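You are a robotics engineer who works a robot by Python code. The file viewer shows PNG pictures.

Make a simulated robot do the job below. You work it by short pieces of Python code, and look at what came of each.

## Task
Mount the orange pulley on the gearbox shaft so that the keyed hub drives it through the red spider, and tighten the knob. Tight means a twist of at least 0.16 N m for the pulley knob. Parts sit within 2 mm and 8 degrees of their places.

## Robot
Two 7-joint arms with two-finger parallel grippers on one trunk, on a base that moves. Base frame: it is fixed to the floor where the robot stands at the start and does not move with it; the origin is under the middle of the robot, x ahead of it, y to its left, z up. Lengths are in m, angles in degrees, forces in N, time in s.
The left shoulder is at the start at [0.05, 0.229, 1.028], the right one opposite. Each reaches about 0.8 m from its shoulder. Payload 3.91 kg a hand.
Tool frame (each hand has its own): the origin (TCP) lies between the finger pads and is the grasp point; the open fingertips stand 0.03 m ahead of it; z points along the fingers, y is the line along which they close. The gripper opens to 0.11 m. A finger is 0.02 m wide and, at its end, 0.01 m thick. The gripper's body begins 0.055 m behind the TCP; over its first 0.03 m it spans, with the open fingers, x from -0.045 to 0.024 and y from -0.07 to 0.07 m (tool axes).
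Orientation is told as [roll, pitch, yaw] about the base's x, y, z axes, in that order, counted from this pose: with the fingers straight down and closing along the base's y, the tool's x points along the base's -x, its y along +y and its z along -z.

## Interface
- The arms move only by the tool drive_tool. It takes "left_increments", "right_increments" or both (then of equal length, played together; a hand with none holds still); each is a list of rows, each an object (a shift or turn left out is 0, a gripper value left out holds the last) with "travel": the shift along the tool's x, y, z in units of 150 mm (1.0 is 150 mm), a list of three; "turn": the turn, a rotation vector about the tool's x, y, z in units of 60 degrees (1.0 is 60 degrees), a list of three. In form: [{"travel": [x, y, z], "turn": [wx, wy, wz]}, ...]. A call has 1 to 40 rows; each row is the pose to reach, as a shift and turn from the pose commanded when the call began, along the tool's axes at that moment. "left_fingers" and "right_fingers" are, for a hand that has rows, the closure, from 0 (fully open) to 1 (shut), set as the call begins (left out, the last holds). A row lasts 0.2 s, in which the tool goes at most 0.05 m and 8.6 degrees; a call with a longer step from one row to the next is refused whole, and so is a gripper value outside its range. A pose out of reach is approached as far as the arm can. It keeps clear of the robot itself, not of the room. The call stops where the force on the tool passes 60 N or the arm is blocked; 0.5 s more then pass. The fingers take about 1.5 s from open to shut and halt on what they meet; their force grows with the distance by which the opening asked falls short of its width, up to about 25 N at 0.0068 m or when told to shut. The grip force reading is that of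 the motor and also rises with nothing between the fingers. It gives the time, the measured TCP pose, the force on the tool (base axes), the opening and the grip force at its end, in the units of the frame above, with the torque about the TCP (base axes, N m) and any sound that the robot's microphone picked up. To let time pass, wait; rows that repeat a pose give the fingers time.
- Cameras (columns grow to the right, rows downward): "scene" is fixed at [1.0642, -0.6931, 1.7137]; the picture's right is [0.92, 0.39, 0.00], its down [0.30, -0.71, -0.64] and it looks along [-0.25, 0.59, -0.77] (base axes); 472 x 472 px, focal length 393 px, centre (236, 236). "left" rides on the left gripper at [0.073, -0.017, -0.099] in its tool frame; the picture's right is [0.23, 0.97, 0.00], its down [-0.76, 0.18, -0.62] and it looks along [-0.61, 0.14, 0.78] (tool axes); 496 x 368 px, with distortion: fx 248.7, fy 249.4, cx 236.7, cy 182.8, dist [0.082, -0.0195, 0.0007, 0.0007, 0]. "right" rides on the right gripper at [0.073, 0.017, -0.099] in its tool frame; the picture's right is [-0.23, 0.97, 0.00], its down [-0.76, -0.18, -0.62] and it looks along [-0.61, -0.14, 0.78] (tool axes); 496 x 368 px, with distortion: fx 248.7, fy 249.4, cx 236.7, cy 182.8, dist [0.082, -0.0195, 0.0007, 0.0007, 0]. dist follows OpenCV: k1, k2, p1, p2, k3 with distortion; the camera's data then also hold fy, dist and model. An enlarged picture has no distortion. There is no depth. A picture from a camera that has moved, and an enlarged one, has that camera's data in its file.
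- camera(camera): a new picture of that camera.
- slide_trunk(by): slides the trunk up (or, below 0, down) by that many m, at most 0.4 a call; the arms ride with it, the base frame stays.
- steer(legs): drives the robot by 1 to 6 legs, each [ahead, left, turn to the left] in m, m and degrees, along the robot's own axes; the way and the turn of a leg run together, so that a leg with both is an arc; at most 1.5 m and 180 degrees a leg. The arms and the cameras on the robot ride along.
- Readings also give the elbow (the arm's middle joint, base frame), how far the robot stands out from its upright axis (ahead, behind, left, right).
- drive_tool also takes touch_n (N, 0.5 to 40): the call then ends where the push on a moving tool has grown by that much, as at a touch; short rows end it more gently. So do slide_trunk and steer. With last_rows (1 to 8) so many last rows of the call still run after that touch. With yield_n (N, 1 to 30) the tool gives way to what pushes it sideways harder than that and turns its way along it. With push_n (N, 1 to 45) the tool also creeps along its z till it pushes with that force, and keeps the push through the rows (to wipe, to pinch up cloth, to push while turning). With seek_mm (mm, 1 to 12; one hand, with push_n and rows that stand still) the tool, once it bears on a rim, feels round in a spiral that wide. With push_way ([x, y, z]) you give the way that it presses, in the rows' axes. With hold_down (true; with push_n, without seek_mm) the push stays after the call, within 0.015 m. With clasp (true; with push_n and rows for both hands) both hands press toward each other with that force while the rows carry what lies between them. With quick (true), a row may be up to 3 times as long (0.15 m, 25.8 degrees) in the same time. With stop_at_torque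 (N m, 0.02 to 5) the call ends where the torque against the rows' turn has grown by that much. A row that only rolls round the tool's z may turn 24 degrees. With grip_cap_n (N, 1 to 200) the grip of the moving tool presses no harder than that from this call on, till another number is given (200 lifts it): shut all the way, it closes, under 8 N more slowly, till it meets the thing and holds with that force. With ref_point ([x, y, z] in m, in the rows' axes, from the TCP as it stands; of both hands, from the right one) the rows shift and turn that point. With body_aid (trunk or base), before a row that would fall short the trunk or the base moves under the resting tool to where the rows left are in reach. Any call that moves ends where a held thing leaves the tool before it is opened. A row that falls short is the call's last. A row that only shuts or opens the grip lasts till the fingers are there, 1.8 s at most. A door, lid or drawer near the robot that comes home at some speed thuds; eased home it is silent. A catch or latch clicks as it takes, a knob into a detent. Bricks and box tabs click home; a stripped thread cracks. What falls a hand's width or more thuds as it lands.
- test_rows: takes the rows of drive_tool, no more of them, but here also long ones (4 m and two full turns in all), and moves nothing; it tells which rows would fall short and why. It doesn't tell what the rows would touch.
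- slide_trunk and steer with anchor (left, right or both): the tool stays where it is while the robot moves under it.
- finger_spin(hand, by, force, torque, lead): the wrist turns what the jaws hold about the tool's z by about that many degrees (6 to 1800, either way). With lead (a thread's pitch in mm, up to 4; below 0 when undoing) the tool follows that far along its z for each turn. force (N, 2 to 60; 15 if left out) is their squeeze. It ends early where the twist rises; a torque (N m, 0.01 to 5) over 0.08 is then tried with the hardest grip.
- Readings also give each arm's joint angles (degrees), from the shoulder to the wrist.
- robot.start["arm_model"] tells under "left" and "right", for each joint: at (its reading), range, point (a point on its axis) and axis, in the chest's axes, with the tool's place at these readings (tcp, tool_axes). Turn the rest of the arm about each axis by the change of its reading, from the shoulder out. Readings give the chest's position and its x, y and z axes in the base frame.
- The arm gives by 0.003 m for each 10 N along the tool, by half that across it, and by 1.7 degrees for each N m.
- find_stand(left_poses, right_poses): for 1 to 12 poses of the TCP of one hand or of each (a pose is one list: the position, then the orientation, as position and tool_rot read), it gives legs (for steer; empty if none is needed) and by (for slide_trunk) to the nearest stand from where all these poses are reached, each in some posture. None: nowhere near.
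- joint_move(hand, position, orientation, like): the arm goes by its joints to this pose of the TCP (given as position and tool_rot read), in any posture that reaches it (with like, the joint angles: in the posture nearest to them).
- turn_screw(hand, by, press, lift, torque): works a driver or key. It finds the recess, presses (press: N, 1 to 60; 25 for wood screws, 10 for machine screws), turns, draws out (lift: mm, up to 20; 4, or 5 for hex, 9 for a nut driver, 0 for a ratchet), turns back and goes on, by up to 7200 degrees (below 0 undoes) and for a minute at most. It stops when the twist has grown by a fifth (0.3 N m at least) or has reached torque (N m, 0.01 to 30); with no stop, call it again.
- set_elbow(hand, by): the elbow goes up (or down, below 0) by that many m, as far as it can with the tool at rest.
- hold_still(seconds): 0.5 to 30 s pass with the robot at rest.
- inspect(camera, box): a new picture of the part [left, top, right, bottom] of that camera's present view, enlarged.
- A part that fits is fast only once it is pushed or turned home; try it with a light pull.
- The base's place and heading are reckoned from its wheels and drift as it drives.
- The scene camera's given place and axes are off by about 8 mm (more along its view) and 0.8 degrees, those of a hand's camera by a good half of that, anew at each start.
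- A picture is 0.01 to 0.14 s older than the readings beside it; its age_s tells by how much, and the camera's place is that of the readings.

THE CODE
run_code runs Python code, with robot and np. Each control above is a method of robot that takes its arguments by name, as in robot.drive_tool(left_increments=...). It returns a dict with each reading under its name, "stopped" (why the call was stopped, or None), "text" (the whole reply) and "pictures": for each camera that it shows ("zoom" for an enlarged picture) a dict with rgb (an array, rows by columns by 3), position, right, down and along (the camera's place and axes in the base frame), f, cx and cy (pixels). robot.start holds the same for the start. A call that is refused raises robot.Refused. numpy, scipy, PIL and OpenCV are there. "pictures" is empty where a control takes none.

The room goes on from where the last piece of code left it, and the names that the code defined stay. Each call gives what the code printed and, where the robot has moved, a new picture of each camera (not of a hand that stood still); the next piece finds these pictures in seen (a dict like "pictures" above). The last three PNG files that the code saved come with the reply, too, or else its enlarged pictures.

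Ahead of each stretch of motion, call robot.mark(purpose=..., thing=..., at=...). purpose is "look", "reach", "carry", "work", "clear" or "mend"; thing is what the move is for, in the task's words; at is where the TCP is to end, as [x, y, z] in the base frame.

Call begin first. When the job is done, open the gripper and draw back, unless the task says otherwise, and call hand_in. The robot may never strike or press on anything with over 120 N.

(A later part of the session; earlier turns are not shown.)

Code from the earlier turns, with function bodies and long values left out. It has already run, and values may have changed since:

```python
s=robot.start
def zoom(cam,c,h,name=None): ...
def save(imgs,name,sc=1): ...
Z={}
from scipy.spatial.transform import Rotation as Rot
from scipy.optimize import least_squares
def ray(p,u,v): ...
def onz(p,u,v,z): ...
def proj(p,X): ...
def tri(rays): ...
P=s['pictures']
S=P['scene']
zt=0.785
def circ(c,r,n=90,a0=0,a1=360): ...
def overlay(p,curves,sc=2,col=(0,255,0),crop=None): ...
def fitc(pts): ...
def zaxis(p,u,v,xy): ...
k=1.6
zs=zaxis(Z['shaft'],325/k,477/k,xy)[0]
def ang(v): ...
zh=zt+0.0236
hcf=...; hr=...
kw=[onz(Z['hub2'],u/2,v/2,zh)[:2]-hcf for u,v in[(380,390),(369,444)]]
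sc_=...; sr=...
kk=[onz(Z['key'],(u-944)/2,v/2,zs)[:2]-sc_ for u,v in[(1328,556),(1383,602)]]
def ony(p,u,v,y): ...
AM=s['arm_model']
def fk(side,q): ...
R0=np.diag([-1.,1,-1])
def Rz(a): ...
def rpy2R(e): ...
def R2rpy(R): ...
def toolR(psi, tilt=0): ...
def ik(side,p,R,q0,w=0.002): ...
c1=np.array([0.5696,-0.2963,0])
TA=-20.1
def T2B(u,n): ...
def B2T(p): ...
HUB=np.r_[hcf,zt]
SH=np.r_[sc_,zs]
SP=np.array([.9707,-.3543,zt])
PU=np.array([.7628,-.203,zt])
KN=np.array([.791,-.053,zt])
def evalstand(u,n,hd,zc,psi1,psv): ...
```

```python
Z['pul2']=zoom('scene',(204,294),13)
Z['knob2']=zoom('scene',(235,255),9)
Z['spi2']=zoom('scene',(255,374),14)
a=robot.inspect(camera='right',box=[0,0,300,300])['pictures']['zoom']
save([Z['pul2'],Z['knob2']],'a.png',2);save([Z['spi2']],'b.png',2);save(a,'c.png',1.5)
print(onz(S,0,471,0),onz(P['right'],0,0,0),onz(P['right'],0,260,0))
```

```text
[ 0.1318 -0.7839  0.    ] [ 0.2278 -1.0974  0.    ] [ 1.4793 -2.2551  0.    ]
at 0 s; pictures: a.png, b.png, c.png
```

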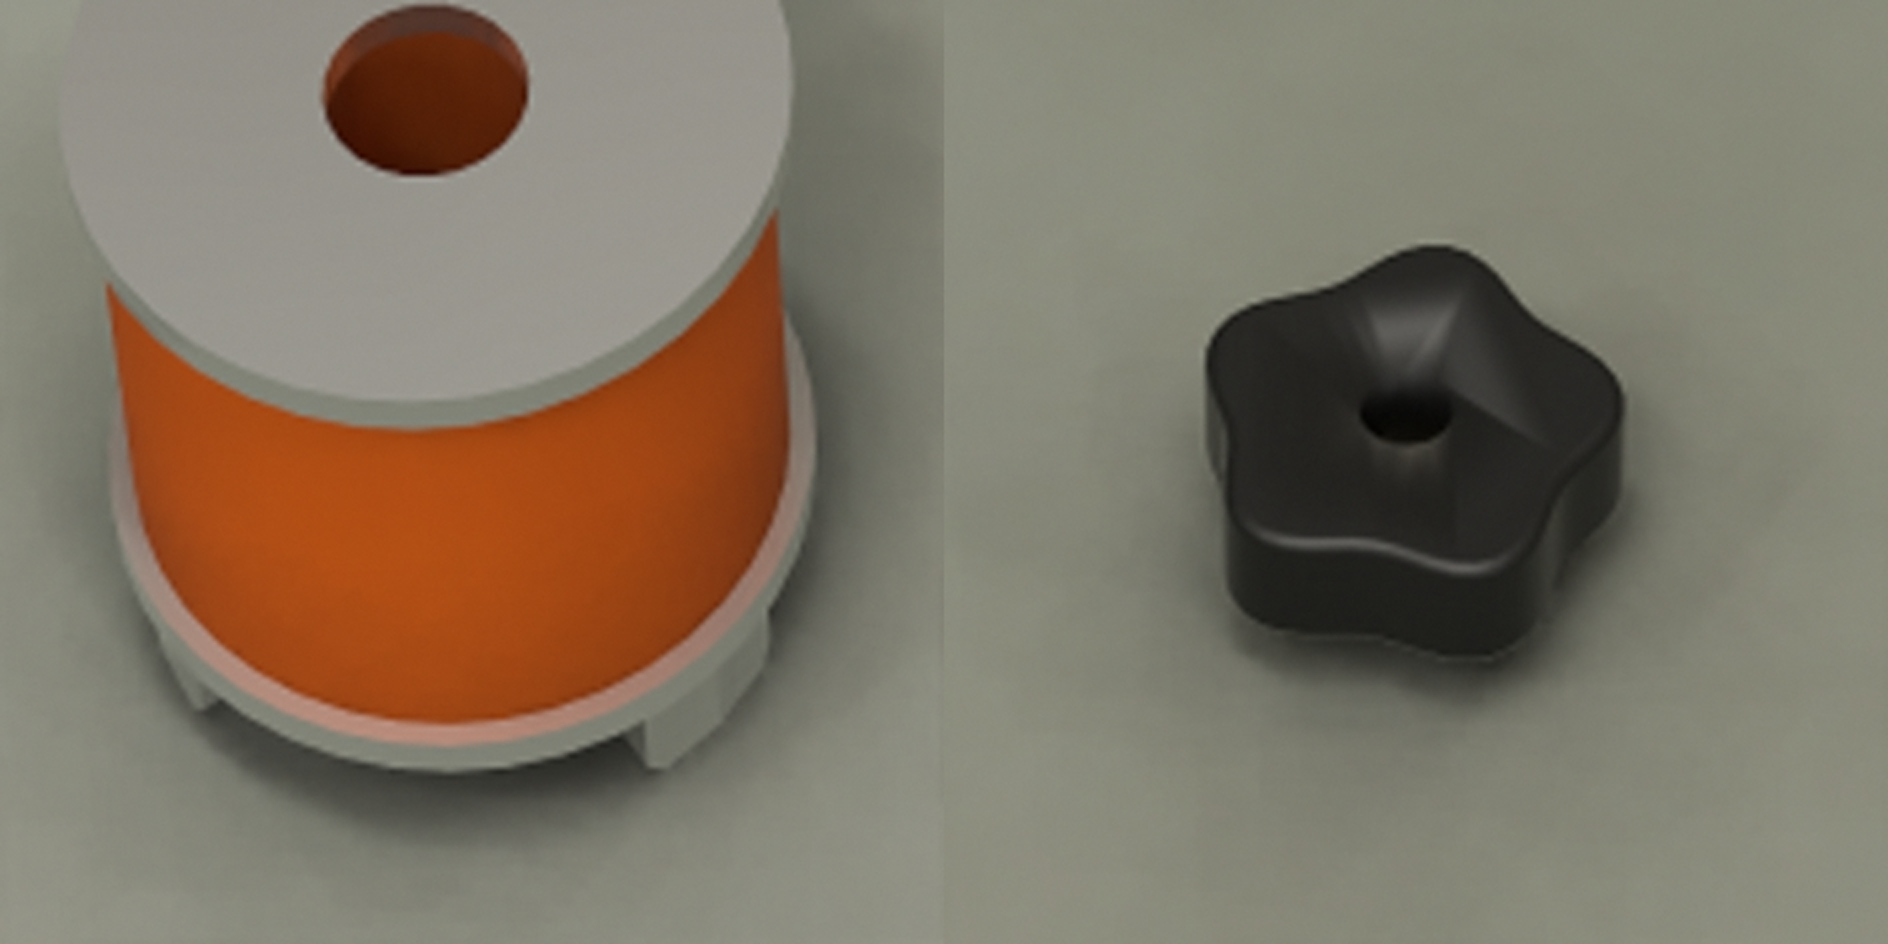

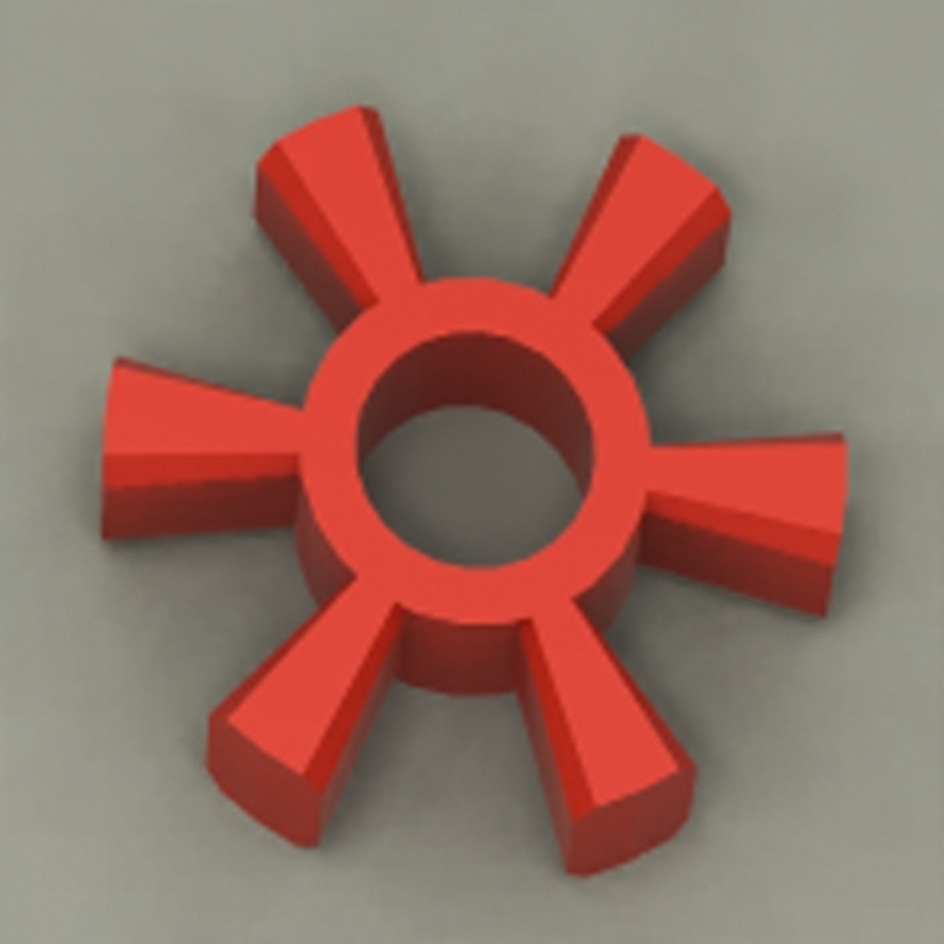

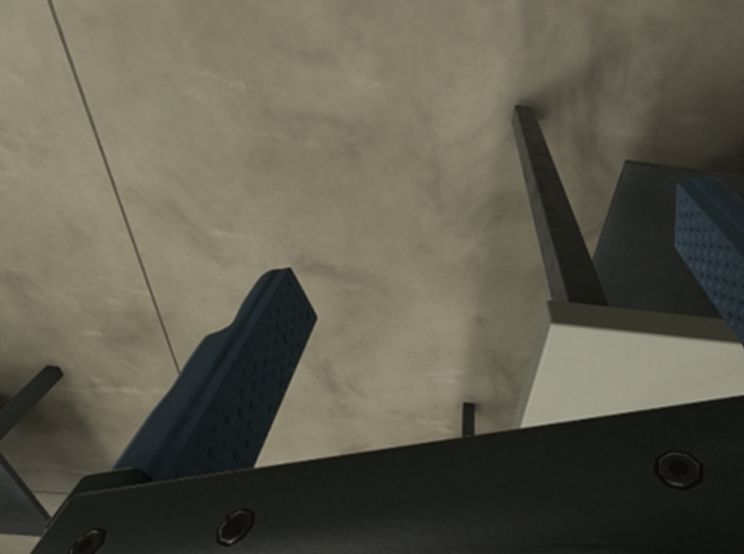

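```python
goal=T2B(.5,-.25)[:2];mid=np.array([0.30,-0.66]);th=np.radians(60)
V=np.array([[np.sin(th),-(1-np.cos(th))],[1-np.cos(th),np.sin(th)]])/th
l2=np.linalg.solve(V,goal-mid);print(goal,l2)
endL=np.r_[goal,0]+Rz(60)@np.array([.498,.172,1.237])
robot.mark(purpose='reach',thing='keyed hub',at=endL.tolist())
r=robot.slide_trunk(by=0.14);print(r['stopped'],r['chest position'],r['left_position'])
r=robot.steer(legs=[[0.30,-0.66,0],[float(l2[0]),float(l2[1]),60]]);print(r['text'])
```

```text
[ 0.9532 -0.7029] [ 0.57   -0.3809]
None [0.0002, 0.0016, 1.1679] [0.497, 0.1715, 1.2359]
time_s: 12.2
left_position: [1.0703, -0.1909, 1.2381]
left_tool_rot: [0.0, -0.1, 59.0]
left_wrist_force: [0.1, -1.1, -0.8]
left_ft_torque: [0.0, -0.01, 0.02]
left_finger_gap: 0.1103
left_gripper_force: 0.0
left_joint angles: [116.2, 28.2, -83.1, 70.8, -73.0, 115.1, -132.1]
left_elbow: [0.8121, -0.2614, 1.2967]
right_position: [1.4362, -0.5161, 1.1413]
right_tool_rot: [0.1, 0.0, 58.9]
right_wrist_force: [0.4, 0.3, 0.5]
right_ft_torque: [0.01, 0.01, 0.0]
right_finger_gap: 0.1099
right_gripper_force: 0.1
right_joint angles: [-22.9, 131.0, 31.9, 105.2, 126.8, -82.9, 32.4]
right_elbow: [1.4252, -0.8138, 1.3553]
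trunk travel left (down, up): [-0.388, 0.115]
robot x, y, heading: [0.9627, -0.7034, 58.8]
stands out: [0.545, 0.295, 0.424, 0.531]
chest position: [0.9601, -0.7055, 1.1672]
chest axes: [[0.5171, 0.8559, 0.0004], [-0.8559, 0.5171, 0.0001], [-0.0002, -0.0004, 1.0]]
cut short: leg 2
at 12 s; pictures: scene, right, left
```

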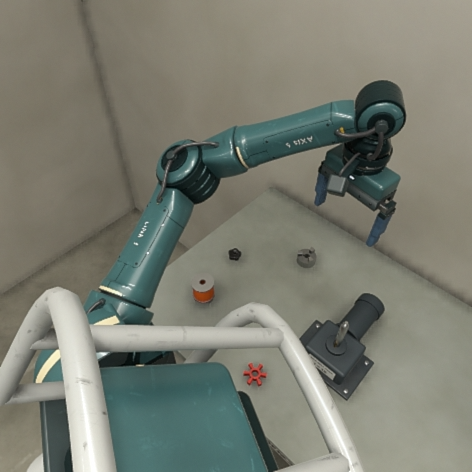

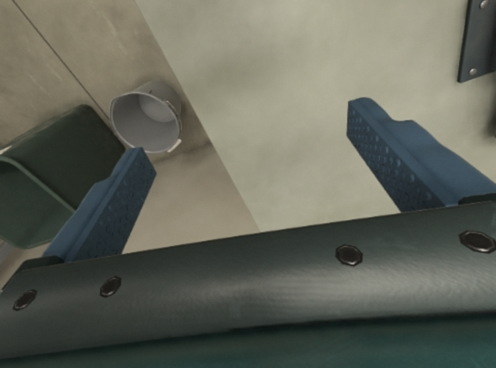

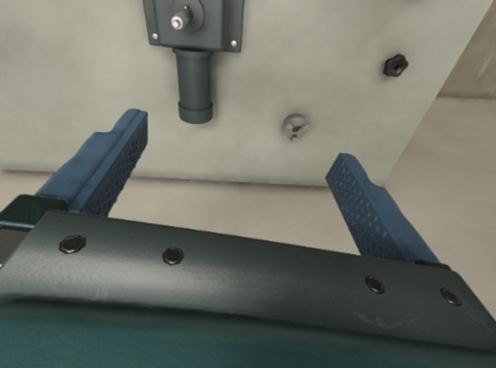

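```python
print({k:v for k,v in r.items() if k in('stopped','cut short','sound')})
def state():
    r=robot.camera(camera='left');return r
rr=state();print(rr.keys())
st=r
def tcp(r,side='left'): return np.array(r[side+'_position']),rpy2R(r[side+'_tool_rot'])
def zbox(cam,b): return robot.inspect(camera=cam,box=[int(x) for x in b])['pictures']['zoom']
V1={}
V1['box']=zbox('left',[138,0,250,83])
V1['hub']=zbox('left',[265,105,325,150])
V1['knob']=zbox('left',[365,43,425,88])
V1['f1']=zbox('left',[70,100,170,175])
V1['f2']=zbox('left',[305,143,405,218])
for k_,p in V1.items(): print(k_,{a:b for a,b in p.items() if a!='rgb'},p['rgb'].shape)
save(V1['box'],'a.png',2);save([V1['hub'],V1['knob']],'b.png',2);save([V1['f1'],V1['f2']],'c.png',2)
```

```text
{'stopped': None, 'cut short': 'leg 2'}
dict_keys(['stopped', 'text', 'taken', 'pictures'])
box {'position': array([ 1.0472, -0.2635,  1.3365]), 'right': array([-0.9514,  0.3079,  0.0014]), 'down': array([0.241 , 0.7422, 0.6253]), 'along': array([ 0.1916,  0.5952, -0.7804]), 'f': 1124.2, 'cx': 436.8, 'cy': 802.6, 'age_s': 0.03} (369, 496, 3)
hub {'position': array([ 1.0472, -0.2635,  1.3365]), 'right': array([-0.9514,  0.3079,  0.0014]), 'down': array([0.241 , 0.7422, 0.6253]), 'along': array([ 0.1916,  0.5952, -0.7804]), 'f': 2059.5, 'cx': -229.6, 'cy': 637.0, 'age_s': 0.03} (369, 496, 3)
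knob {'position': array([ 1.0472, -0.2635,  1.3365]), 'right': array([-0.9514,  0.3079,  0.0014]), 'down': array([0.241 , 0.7422, 0.6253]), 'along': array([ 0.1916,  0.5952, -0.7804]), 'f': 2092.8, 'cx': -1028.7, 'cy': 1130.2, 'age_s': 0.03} (369, 496, 3)
f1 {'position': array([ 1.0472, -0.2635,  1.3365]), 'right': array([-0.9514,  0.3079,  0.0014]), 'down': array([0.241 , 0.7422, 0.6253]), 'along': array([ 0.1916,  0.5952, -0.7804]), 'f': 1241.8, 'cx': 816.5, 'cy': 406.9, 'age_s': 0.03} (369, 496, 3)
f2 {'position': array([ 1.0472, -0.2635,  1.3365]), 'right': array([-0.9514,  0.3079,  0.0014]), 'down': array([0.241 , 0.7422, 0.6253]), 'along': array([ 0.1916,  0.5952, -0.7804]), 'f': 1235.2, 'cx': -324.9, 'cy': 195.7, 'age_s': 0.03} (369, 496, 3)
at 12 s; pictures: a.png, b.png, c.png
```

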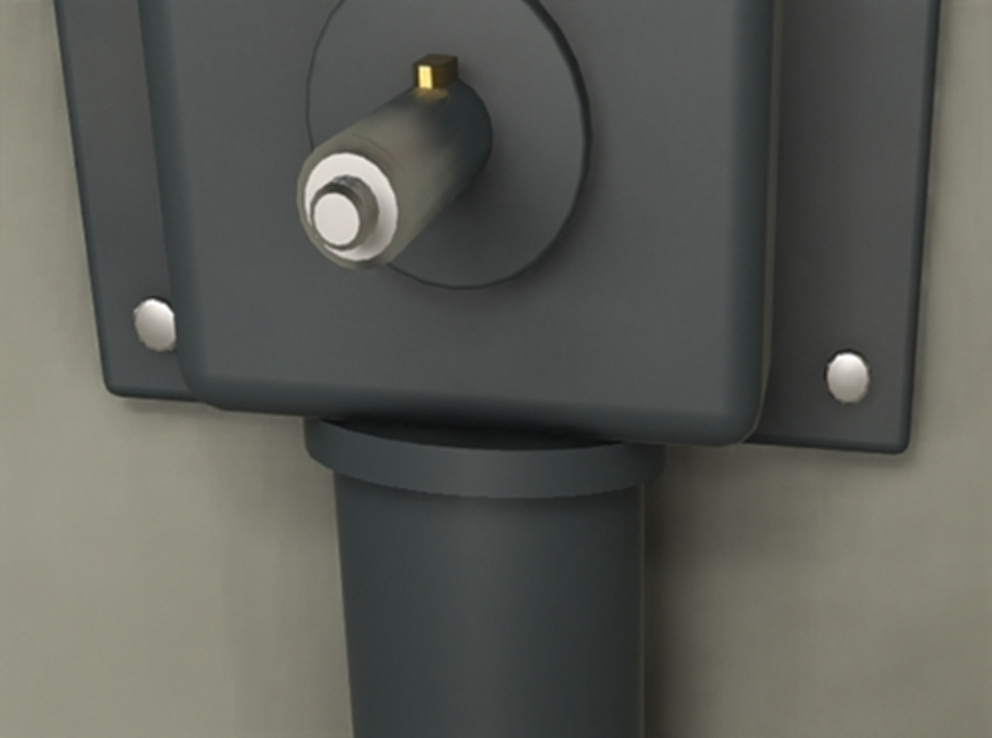

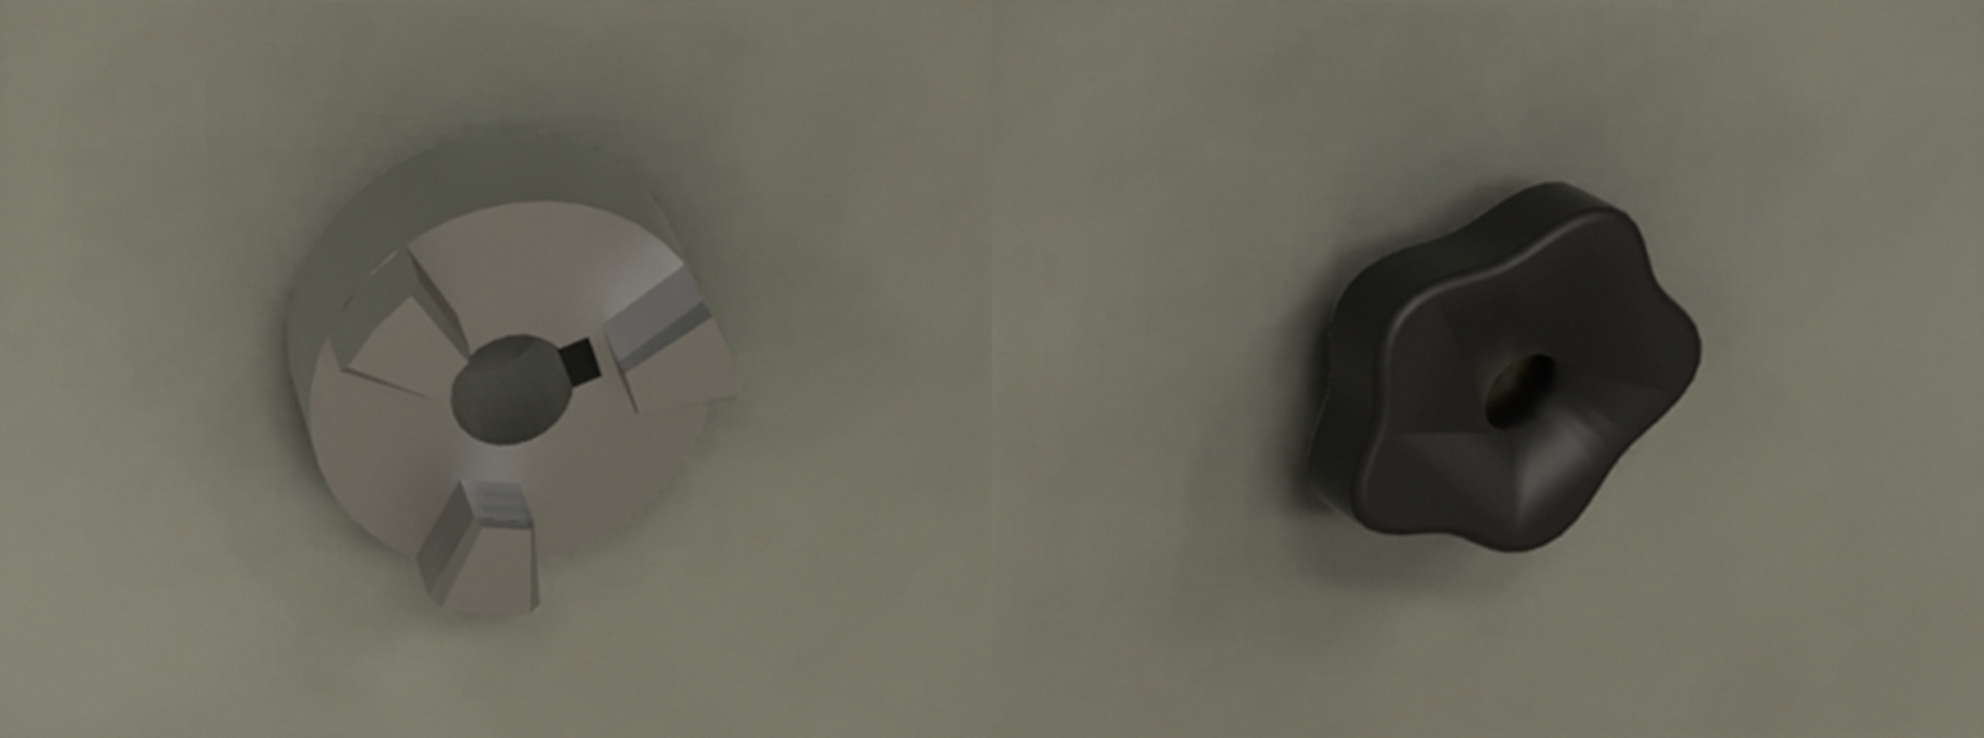

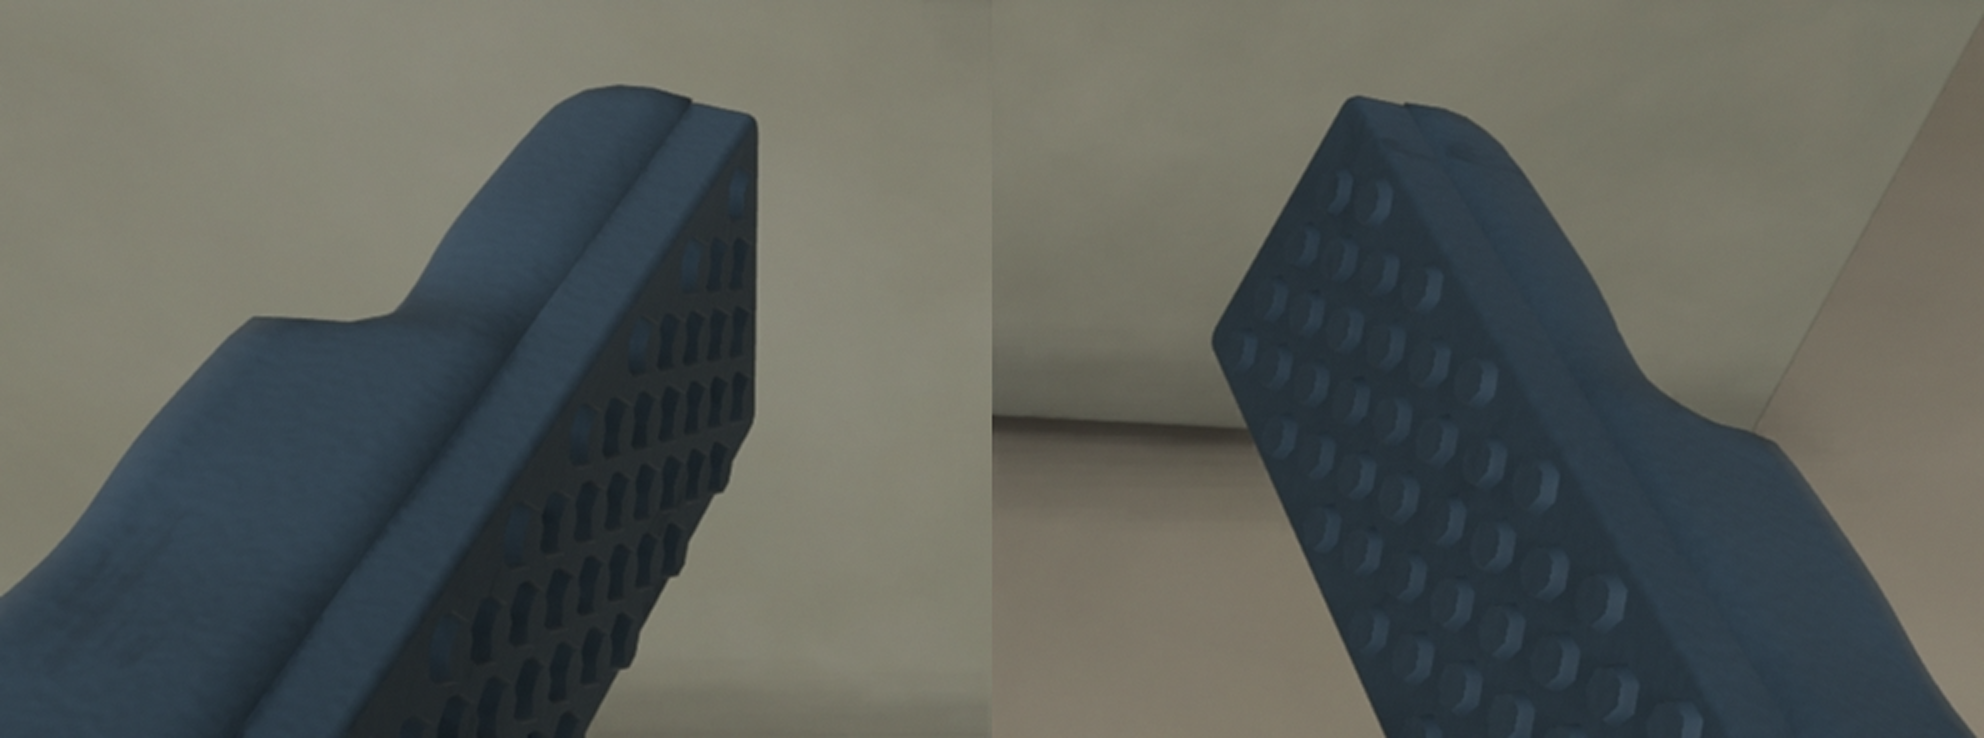

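```python
p0,Rr=tcp(st)
cam=V1['box']
Rc=np.stack([cam['right'],cam['down'],cam['along']],1)
print('cam in tool',Rr.T@(cam['position']-p0),'\n',Rr.T@Rc)
cam0=P['left'];pa,Ra=tcp(s);print(Ra.T@(cam0['position']-pa),'\n',Ra.T@np.stack([cam0['right'],cam0['down'],cam0['along']],1))
for nm,sy in(('f1',-1),('f2',1)):
    print(nm,proj(V1[nm],[p0+Rr@np.array([sx*.01,sy*.055,.03]) for sx in(1,-1)])*2)
tips=[p0+Rr@np.array([0,sy*.055,.02]) for sy in(-1,1)]
uv=proj(S,tips);print(uv)
V1['sf1']=zoom('scene',np.round(uv[0]).astype(int).tolist(),22);V1['sf2']=zoom('scene',np.round(uv[1]).astype(int).tolist(),22)
V1['sg']=zoom('scene',(357,200),55)
save([V1['sf1'],V1['sf2']],'a.png',2);save(V1['sg'],'b.png',2)
for nm,sy in(('sf1',-1),('sf2',1)):
    print(nm,proj(V1[nm],[p0+Rr@np.array([sx*.01,sy*.055,.03]) for sx in(1,-1)])*2)
```

```text
cam in tool [ 0.074  -0.0176 -0.0985] 
 [[ 0.2261 -0.7614 -0.6075]
 [ 0.9741  0.1757  0.1423]
 [-0.0018 -0.624   0.7815]]
[ 0.0754 -0.017  -0.0987] 
 [[ 0.2268 -0.7608 -0.608 ]
 [ 0.974   0.1776  0.1411]
 [ 0.0007 -0.6241  0.7813]]
f1 [[685.1386 107.9573]
 [687.1001 425.4801]]
f2 [[275.1293  81.8381]
 [136.6145 337.6292]]
[[377.3816 236.4073]
 [329.6683 198.4759]]
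sf1 [[359.416  623.028 ]
 [532.5633 505.3162]]
sf2 [[359.2092 617.3036]
 [529.2051 517.6843]]
at 12 s; pictures: a.png, b.png
```

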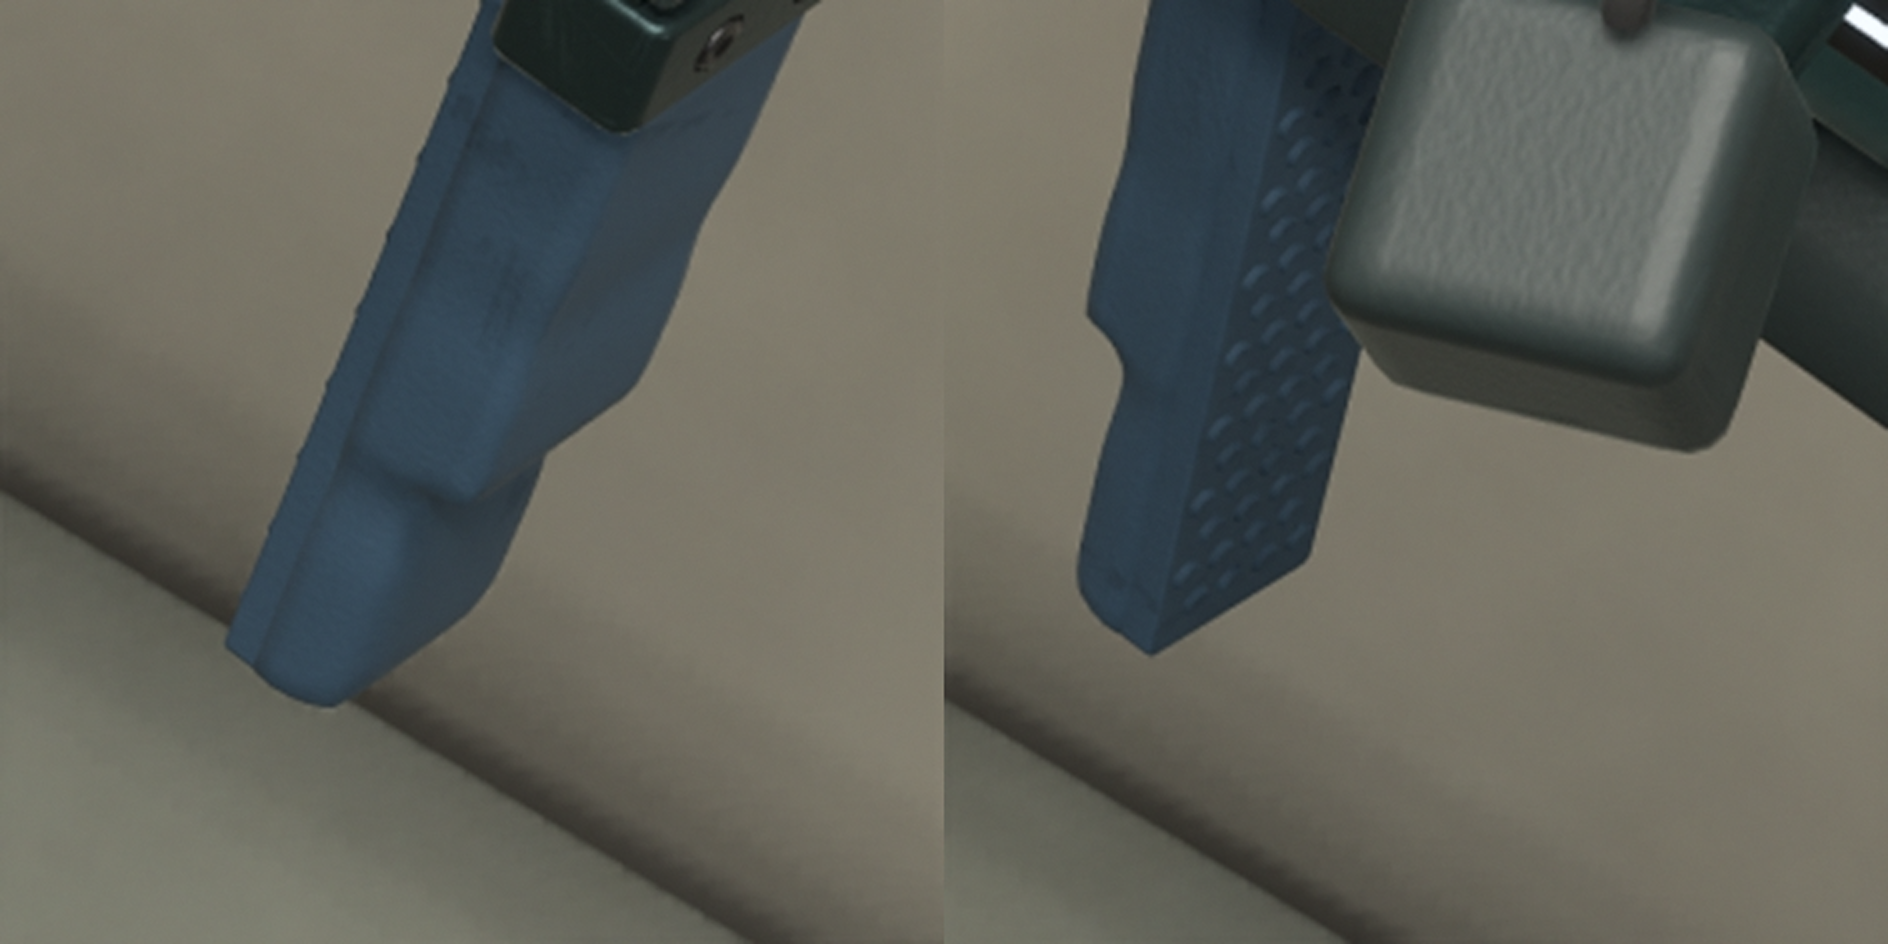

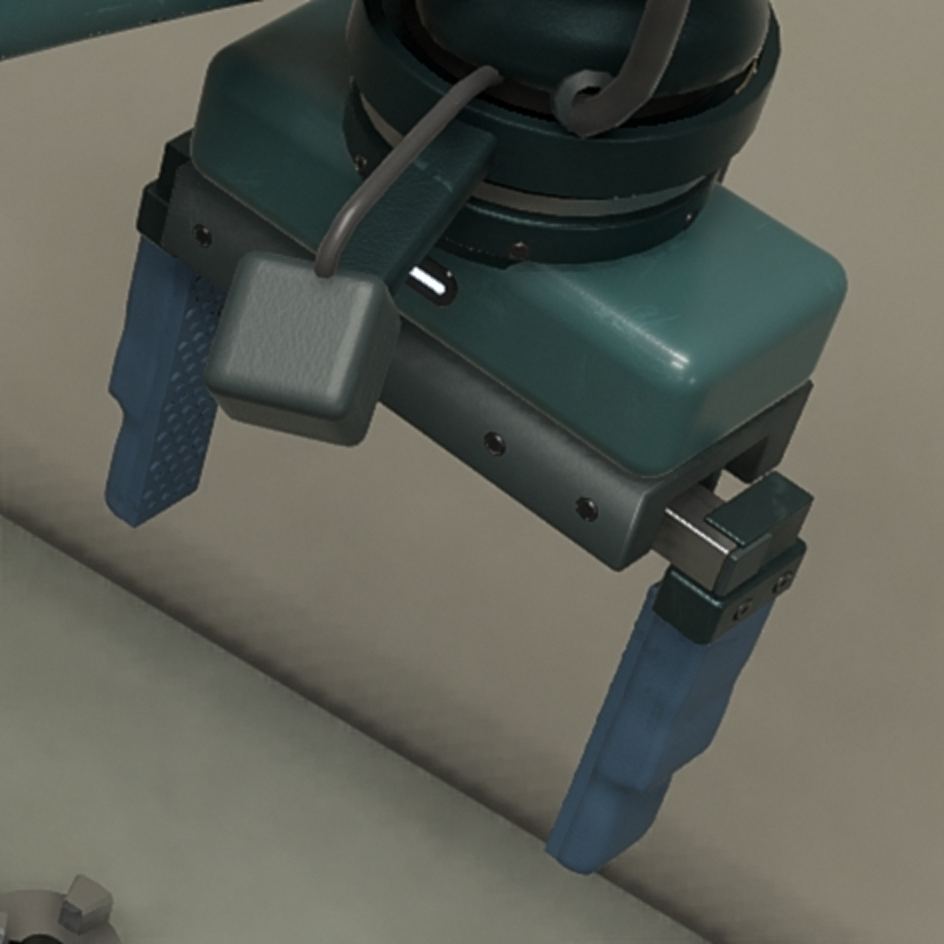

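```python
a_=np.radians(13.2);b_=np.radians(38.58)
CN=np.array([.075*np.cos(a_),-.075*np.sin(a_),-.099])
rt=np.array([np.sin(a_),np.cos(a_),0]);al=np.array([-np.cos(a_)*np.sin(b_),np.sin(a_)*np.sin(b_),np.cos(b_)])
RN=np.stack([rt,np.cross(al,rt),al],1)
def camR(p):
    return Rot.from_matrix(np.stack([p['right'],p['down'],p['along']],1)).as_matrix()
def tool_of(p):
    R=camR(p)@RN.T;return np.array(p['position'])-R@CN,R
HE=np.zeros(6);SE=np.zeros(6)
def mk(p,pos,R):
    q=dict(p);q.update(position=pos,right=R[:,0],down=R[:,1],along=R[:,2]);return q
def hcam(p,he=None,pose=None):
    he=HE if he is None else he
    t,R=tool_of(p) if pose is None else pose
    return mk(p,t+R@(CN+he[:3]),R@Rot.from_rotvec(he[3:]).as_matrix()@RN)
def scam(p,se=None):
    se=SE if se is None else se
    return mk(p,np.array(p['position'])+se[:3],Rot.from_rotvec(se[3:]).as_matrix()@camR(p))
def ellc(p,pts,z,sc=2,dx=0):
    c,r_=fitc([onz(p,(u-dx)/sc,v/sc,z) for u,v in pts]);return proj(p,np.r_[c,z])[0]
OBS=[] # (view, picture, point, uv, sigma in rad)
VIEW={'V1':tool_of(V1['box'])}
def ob(v,p,n,uv,sg=2): OBS.append((v,p,n,np.array(uv,float),sg))
ob('V1',V1['box'],'stud',(336/2,218/2),.7);ob('V1',V1['box'],'shoulder',(351/2,207/2),.7)
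ob('V1',V1['box'],'seat',ellc(V1['box'],[(308,100),(338,5),(535,3),(586,130),(540,255),(462,287),(395,268)],zs),.7)
ob('V1',V1['box'],'b3',(156/2,324/2),1.5);ob('V1',V1['box'],'b4',(848/2,377/2),1.5)
ob('V1',V1['hub'],'hub',(511/2,390/2),1);ob('V1',V1['knob'],'knob',((1522-992)/2,391/2),3)
ob('V1',V1['hub'],'kw1',(589/2,337/2),1);ob('V1',V1['hub'],'j1',(684/2,264/2),1.5);ob('V1',V1['hub'],'j2',(408/2,247/2),1.5)
ob('S',Z['shaft'],'stud',(478/k,138/k),1.5);ob('S',Z['shaft'],'shoulder',(460/k,180/k),2)
ob('S',Z['key'],'seat',proj(Z['key'],SH)[0],3)
ob('S',Z['box'],'b3',((1352-755)/k,463/k),1.5);ob('S',Z['box'],'b4',((1014-755)/k,208/k),1.5)
ob('S',Z['hub2'],'hub',proj(Z['hub2'],np.r_[hcf,zh])[0],2);ob('S',Z['knob2'],'knob',((1406-944)/2,415/2),6)
ob('S',Z['hub2'],'kw1',(369/2,444/2),2);ob('S',Z['hub2'],'j1',(204/2,456/2),3);ob('S',Z['hub2'],'j2',(542/2,684/2),3)
FOBS=[] # (camera kind, view, picture, point in tool, uv, sigma)
g=.055
FOBS+=[('H','V1',V1['f1'],(.01,-g,.03),(758/2,115/2),3),('H','V1',V1['f1'],(-.01,-g,.03),(755/2,421/2),3),
       ('H','V1',V1['f2'],(.01,g,.03),((1350-992)/2,93/2),3),('H','V1',V1['f2'],(-.01,g,.03),((1210-992)/2,340/2),3),
       ('S','V1',V1['sf1'],(.01,-g,.03),(223/2,644/2),3),('S','V1',V1['sf2'],(.01,g,.03),((1152-944)/2,657/2),3),('S','V1',V1['sf2'],(-.01,g,.03),((1309-944)/2,560/2),3)]
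PT={}
def bundle(verbose=True):
    global HE,SE,PT,VP
    names=sorted({o[2] for o in OBS});vs=list(VIEW)
    for n in names:
        if n not in PT: PT[n]=tri([ray(scam(o[1]) if o[0]=='S' else hcam(o[1]),*o[3]) for o in OBS if o[2]==n])[0]
    x0=np.r_[HE,SE,np.zeros(6*len(vs)),np.concatenate([PT[n] for n in names])]
    def un(x):
        d=x[12:12+6*len(vs)].reshape(-1,6)
        return x[:6],x[6:12],{v:(VIEW[v][0]+d[i,:3],Rot.from_rotvec(d[i,3:]).as_matrix()@VIEW[v][1]) for i,v in enumerate(vs)},dict(zip(names,x[12+6*len(vs):].reshape(-1,3))),d
    def f(x):
        he,se,vp,pt,d=un(x);e=[]
        for v,p,n,uv,sg in OBS: e+=list((proj(scam(p,se) if v=='S' else hcam(p,he,vp[v]),pt[n])[0]-uv)/sg)
        for c,v,p,X,uv,sg in FOBS: e+=list((proj(scam(p,se) if c=='S' else hcam(p,he,vp[v]),vp[v][0]+vp[v][1]@np.array(X))[0]-uv)/sg)
        e+=list(he[:3]/.004)+list(he[3:]/.008)+list(se[:3]/[.03,.03,.012])+list(se[3:]/[.014,.014,.03])
        e+=list((d/[.0005,.0005,.0005,.0008,.0008,.0008]).ravel())
        e+=list((pt['stud']-pt['seat'])[:2]/.0002)+list((pt['shoulder']-pt['seat'])[:2]/.0002)+[(pt['b3']-pt['b4'])[2]/.0002]+[(pt[n]-pt['hub'])[2]/.0001 for n in('kw1','j1','j2')]
        e+=[((pt['seat']-pt['hub'])[2]-(zs-zh))/.002]
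        return np.array(e)
    r=least_squares(f,x0,x_scale=.001)
    HE,SE,VP,PT,d=un(r.x);C=np.sqrt(np.diag(np.linalg.inv(r.jac.T@r.jac)))
    if verbose:
        print('cost',2*r.cost,'n',len(r.fun)-len(x0));print('HE',HE,C[:6]);print('SE',SE,C[6:12]);print('dv',d)
        for i,n in enumerate(names): print(n,PT[n],C[12+6*len(vs)+3*i:][:3])
        print('big',[(o[0],o[2],r.fun[2*i:2*i+2].round(1)) for i,o in enumerate(OBS) if np.abs(r.fun[2*i:2*i+2]).max()>1.5])
        print('fing',r.fun[2*len(OBS):2*len(OBS)+2*len(FOBS)].round(1))
bundle()
print(VIEW['V1'][0],p0)
```

```text
cost 14.14816299831751 n 33
HE [ 0.0005 -0.004   0.0023  0.0025 -0.0079  0.0038] [0.0005 0.0006 0.0005 0.0028 0.0032 0.0032]
SE [-0.0095 -0.0031 -0.0045  0.0145 -0.0053 -0.0343] [0.0028 0.0031 0.0035 0.0031 0.0031 0.0036]
dv [[ 0.  0.  0.  0. -0.  0.]]
b3 [ 1.2166 -0.2301  0.818 ] [0.0018 0.0014 0.004 ]
b4 [ 1.0864 -0.1774  0.818 ] [0.0014 0.0015 0.004 ]
hub [1.0079 0.0183 0.8296] [0.0016 0.0026 0.0041]
j1 [0.9833 0.0072 0.8296] [0.0017 0.0026 0.0041]
j2 [ 1.0174 -0.0065  0.8296] [0.0016 0.0024 0.0041]
knob [ 0.8124 -0.0444  0.8261] [0.0028 0.0029 0.0052]
kw1 [0.9968 0.0137 0.8296] [0.0017 0.0026 0.0041]
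seat [ 1.1346 -0.245   0.8813] [0.0011 0.001  0.0033]
shoulder [ 1.1347 -0.245   0.9697] [0.0011 0.0009 0.0025]
stud [ 1.1346 -0.245   0.9809] [0.001  0.0009 0.0024]
big []
fing [ 0.1 -0.9  0.1  1.2  0.3 -0.8 -0.8  0.8 -0.5  0.2 -0.6  0.4  0.8 -0.4]
[ 1.0702 -0.1919  1.2377] [ 1.0703 -0.1909  1.2381]
at 12 s; pictures: none, as the robot has not moved
```

```python
from scipy.interpolate import CubicSpline, PchipInterpolator
CMD=[(VIEW['V1'][0]+p0)/2,VIEW['V1'][1].copy()]
def rows_of(poses):
    p,R=CMD
    return [dict(travel=(R.T@(q-p)/.15).tolist(),turn=(Rot.from_matrix(R.T@Q).as_rotvec(degrees=True)/60).tolist()) for q,Q in poses]
def psitilt(R): return ang(R[:,0]),np.degrees(np.arcsin(R[2,0]))
def bez(pts,t):
    pts=[np.array(q,float) for q in pts]
    while len(pts)>1: pts=[a*(1-t)+b*t for a,b in zip(pts[:-1],pts[1:])]
    return pts[0]
def path(ctrl,R1,start=None,step=.04,astep=7.5,rspan=(0,1),nmin=3):
    p0_,R0_=CMD if start is None else start
    T=np.linspace(0,1,401);Pp=np.array([bez([p0_]+list(ctrl),t) for t in T])
    sl=np.r_[0,np.cumsum(np.linalg.norm(np.diff(Pp,axis=0),axis=1))];fr=sl/sl[-1] if sl[-1]>1e-6 else T
    w=np.clip((fr-rspan[0])/(rspan[1]-rspan[0]),0,1)
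    dps=(psitilt(R1)[0]-psitilt(R0_)[0]+180)%360-180
    rv=Rot.from_matrix((Rz(dps)@R0_).T@R1).as_rotvec();tot=np.hypot(dps,np.degrees(np.linalg.norm(rv)))
    c=np.r_[0,np.cumsum(np.maximum(np.diff(sl)/step,np.diff(w)*tot/astep)+1e-9)]
    n=max(nmin,int(np.ceil(c[-1]+2)));v=np.minimum(1,np.minimum(np.arange(1,n+1),np.arange(n,0,-1))/3);u=np.cumsum(v)/v.sum()
    out=[]
    for x in u:
        t=np.interp(x*c[-1],c,T);ww=np.interp(t,T,w)
        out.append((bez([p0_]+list(ctrl),t),Rz(dps*ww)@R0_@Rot.from_rotvec(rv*ww).as_matrix()))
    return out
LOG=[]
def go(poses,fing=None,**kw):
    global st
    a=dict(left_increments=rows_of(poses),**kw)
    if fing is not None: a['left_fingers']=float(fing)
    r=robot.drive_tool(**a);st=r
    CMD[0],CMD[1]=poses[-1][0].copy(),poses[-1][1].copy()
    rep(r);return r
def rep(r):
    p,R=tcp(r)
    print('\n'.join(l for l in r['text'].split('\n') if not l.startswith(('right','stands','chest axes','robot x','trunk','left_elbow'))))
    print('stopped:',r['stopped'],'| meas-cmd mm',(1000*(p-CMD[0])).round(1),'deg',Rot.from_matrix(R@CMD[1].T).as_rotvec(degrees=True).round(2))
    if 'left' in r['pictures']:
        t,Q=tool_of(r['pictures']['left']);print('cam-cmd mm',(1000*(t-CMD[0])).round(1),'deg',Rot.from_matrix(Q@CMD[1].T).as_rotvec(degrees=True).round(2))
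    LOG.append((CMD[0].copy(),CMD[1].copy(),r))
def test(poses):
    print(len(poses),robot.test_rows(left_increments=rows_of(poses))['text'])
def clos(gap): return 1-gap/.11
ZT=PT['hub'][2]-.023
Rh=toolR(30,30);gp=np.r_[PT['hub'][:2],ZT+.017]-.02*Rh[:,2]
pre=gp-.075*Rh[:,2]
ps=path([pre-.1*Rh[:,2]+[.02,0,.03],pre],Rh)
test(ps)
Rs=toolR(90,30)
test(ps+[(gp,Rh),(gp+[0,0,.2],Rh),(PT['seat']+[0,0,.135]-.02*Rs[:,2],toolR(55,30))])
```

```text
23 every row is in reach
26 every row is in reach
at 12 s; pictures: scene
```

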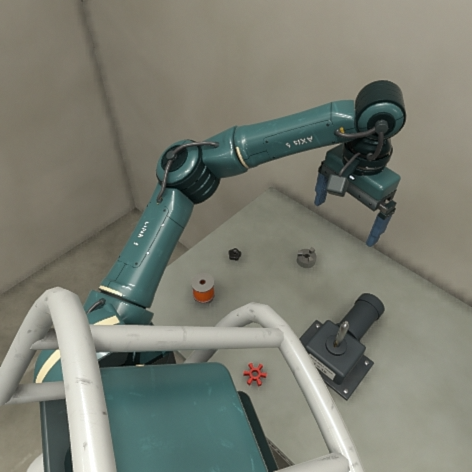

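```python
test(ps+[(gp,Rh),(gp+[0,0,.2],Rh),(PT['seat']+[0,0,.135]-.02*Rs[:,2],Rs),(PT['seat']+[0,0,.017]-.02*Rs[:,2],Rs)])
robot.mark(purpose='reach',thing='keyed hub',at=gp.tolist())
r=go(ps,fing=clos(.08))
```

```text
27 left hand would fall short: row 26, 27 (row 26: joint 7 at its end (1 is at the shoulder); short by 0.109 m and 108.0 degrees; another posture of the arm reaches the last pose; with body_aid the robot looks for a place from which the rows are in reach)
time_s: 17.1
left_position: [0.9668, -0.0071, 0.9036]
left_tool_rot: [0.5, 29.8, -149.8]
left_wrist_force: [0.0, 0.4, 0.3]
left_ft_torque: [-0.01, 0.0, 0.03]
left_finger_gap: 0.0798
left_gripper_force: 0.1
left_joint angles: [92.5, 54.7, -113.3, 74.5, -73.9, 41.0, -15.7]
left joints allow a turn about the tool's z of: [150.0, -200.0]
chest position: [0.9606, -0.7056, 1.1672]
stopped: None | meas-cmd mm [ 0.  -1.7 -2.3] deg [-0.48 -0.04 -0.05]
at 17 s; pictures: scene, left
```

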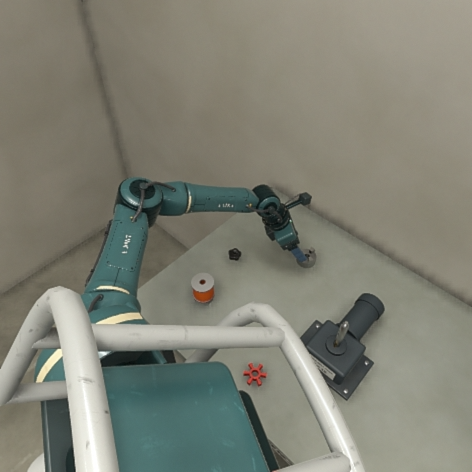

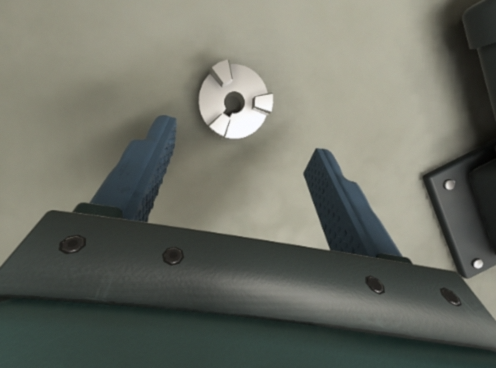

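```python
def zc(cam,c,h):
    if cam=='scene': return zoom(cam,[int(round(c[0])),int(round(c[1]))],h)
    hh=round(h*.75);u=min(max(round(c[0]),h),496-h);v=min(max(round(c[1]),hh),368-hh)
    return zbox(cam,[u-h,v-hh,u+h,v+hh])
V2={}
V2['hub']=zc('left',(235,100),60);V2['bolts']=zc('left',(460,222),72);V2['f1']=zc('left',(160,135),48);V2['f2']=zc('left',(320,168),48)
V2['s']=zc('scene',(300,255),22)
VIEW['V2']=tool_of(V2['hub']);print((VIEW['V2'][0]-CMD[0])*1000,Rot.from_matrix(VIEW['V2'][1]@CMD[1].T).as_rotvec(degrees=True))
print(tool_of(seen['left'])[0],tool_of(V2['f2'])[0],VIEW['V2'][0])
save([V2['hub'],V2['bolts']],'a.png',2);save([V2['f1'],V2['f2']],'b.png',2);save(V2['s'],'c.png',2)
test([(gp,Rh),(gp+[0,0,.2],Rh),(PT['seat']+[0,0,.135]-.02*Rs[:,2],Rs),(PT['seat']+[0,0,.017]-.02*Rs[:,2],Rs)])
```

```text
[ 0.2722 -1.8242 -2.202 ] [-0.3925 -0.0739 -0.1538]
[ 0.9671 -0.0072  0.9037] [ 0.9671 -0.0072  0.9037] [ 0.9671 -0.0072  0.9037]
4 every row is in reach
at 17 s; pictures: scene, a.png, b.png, c.png
```

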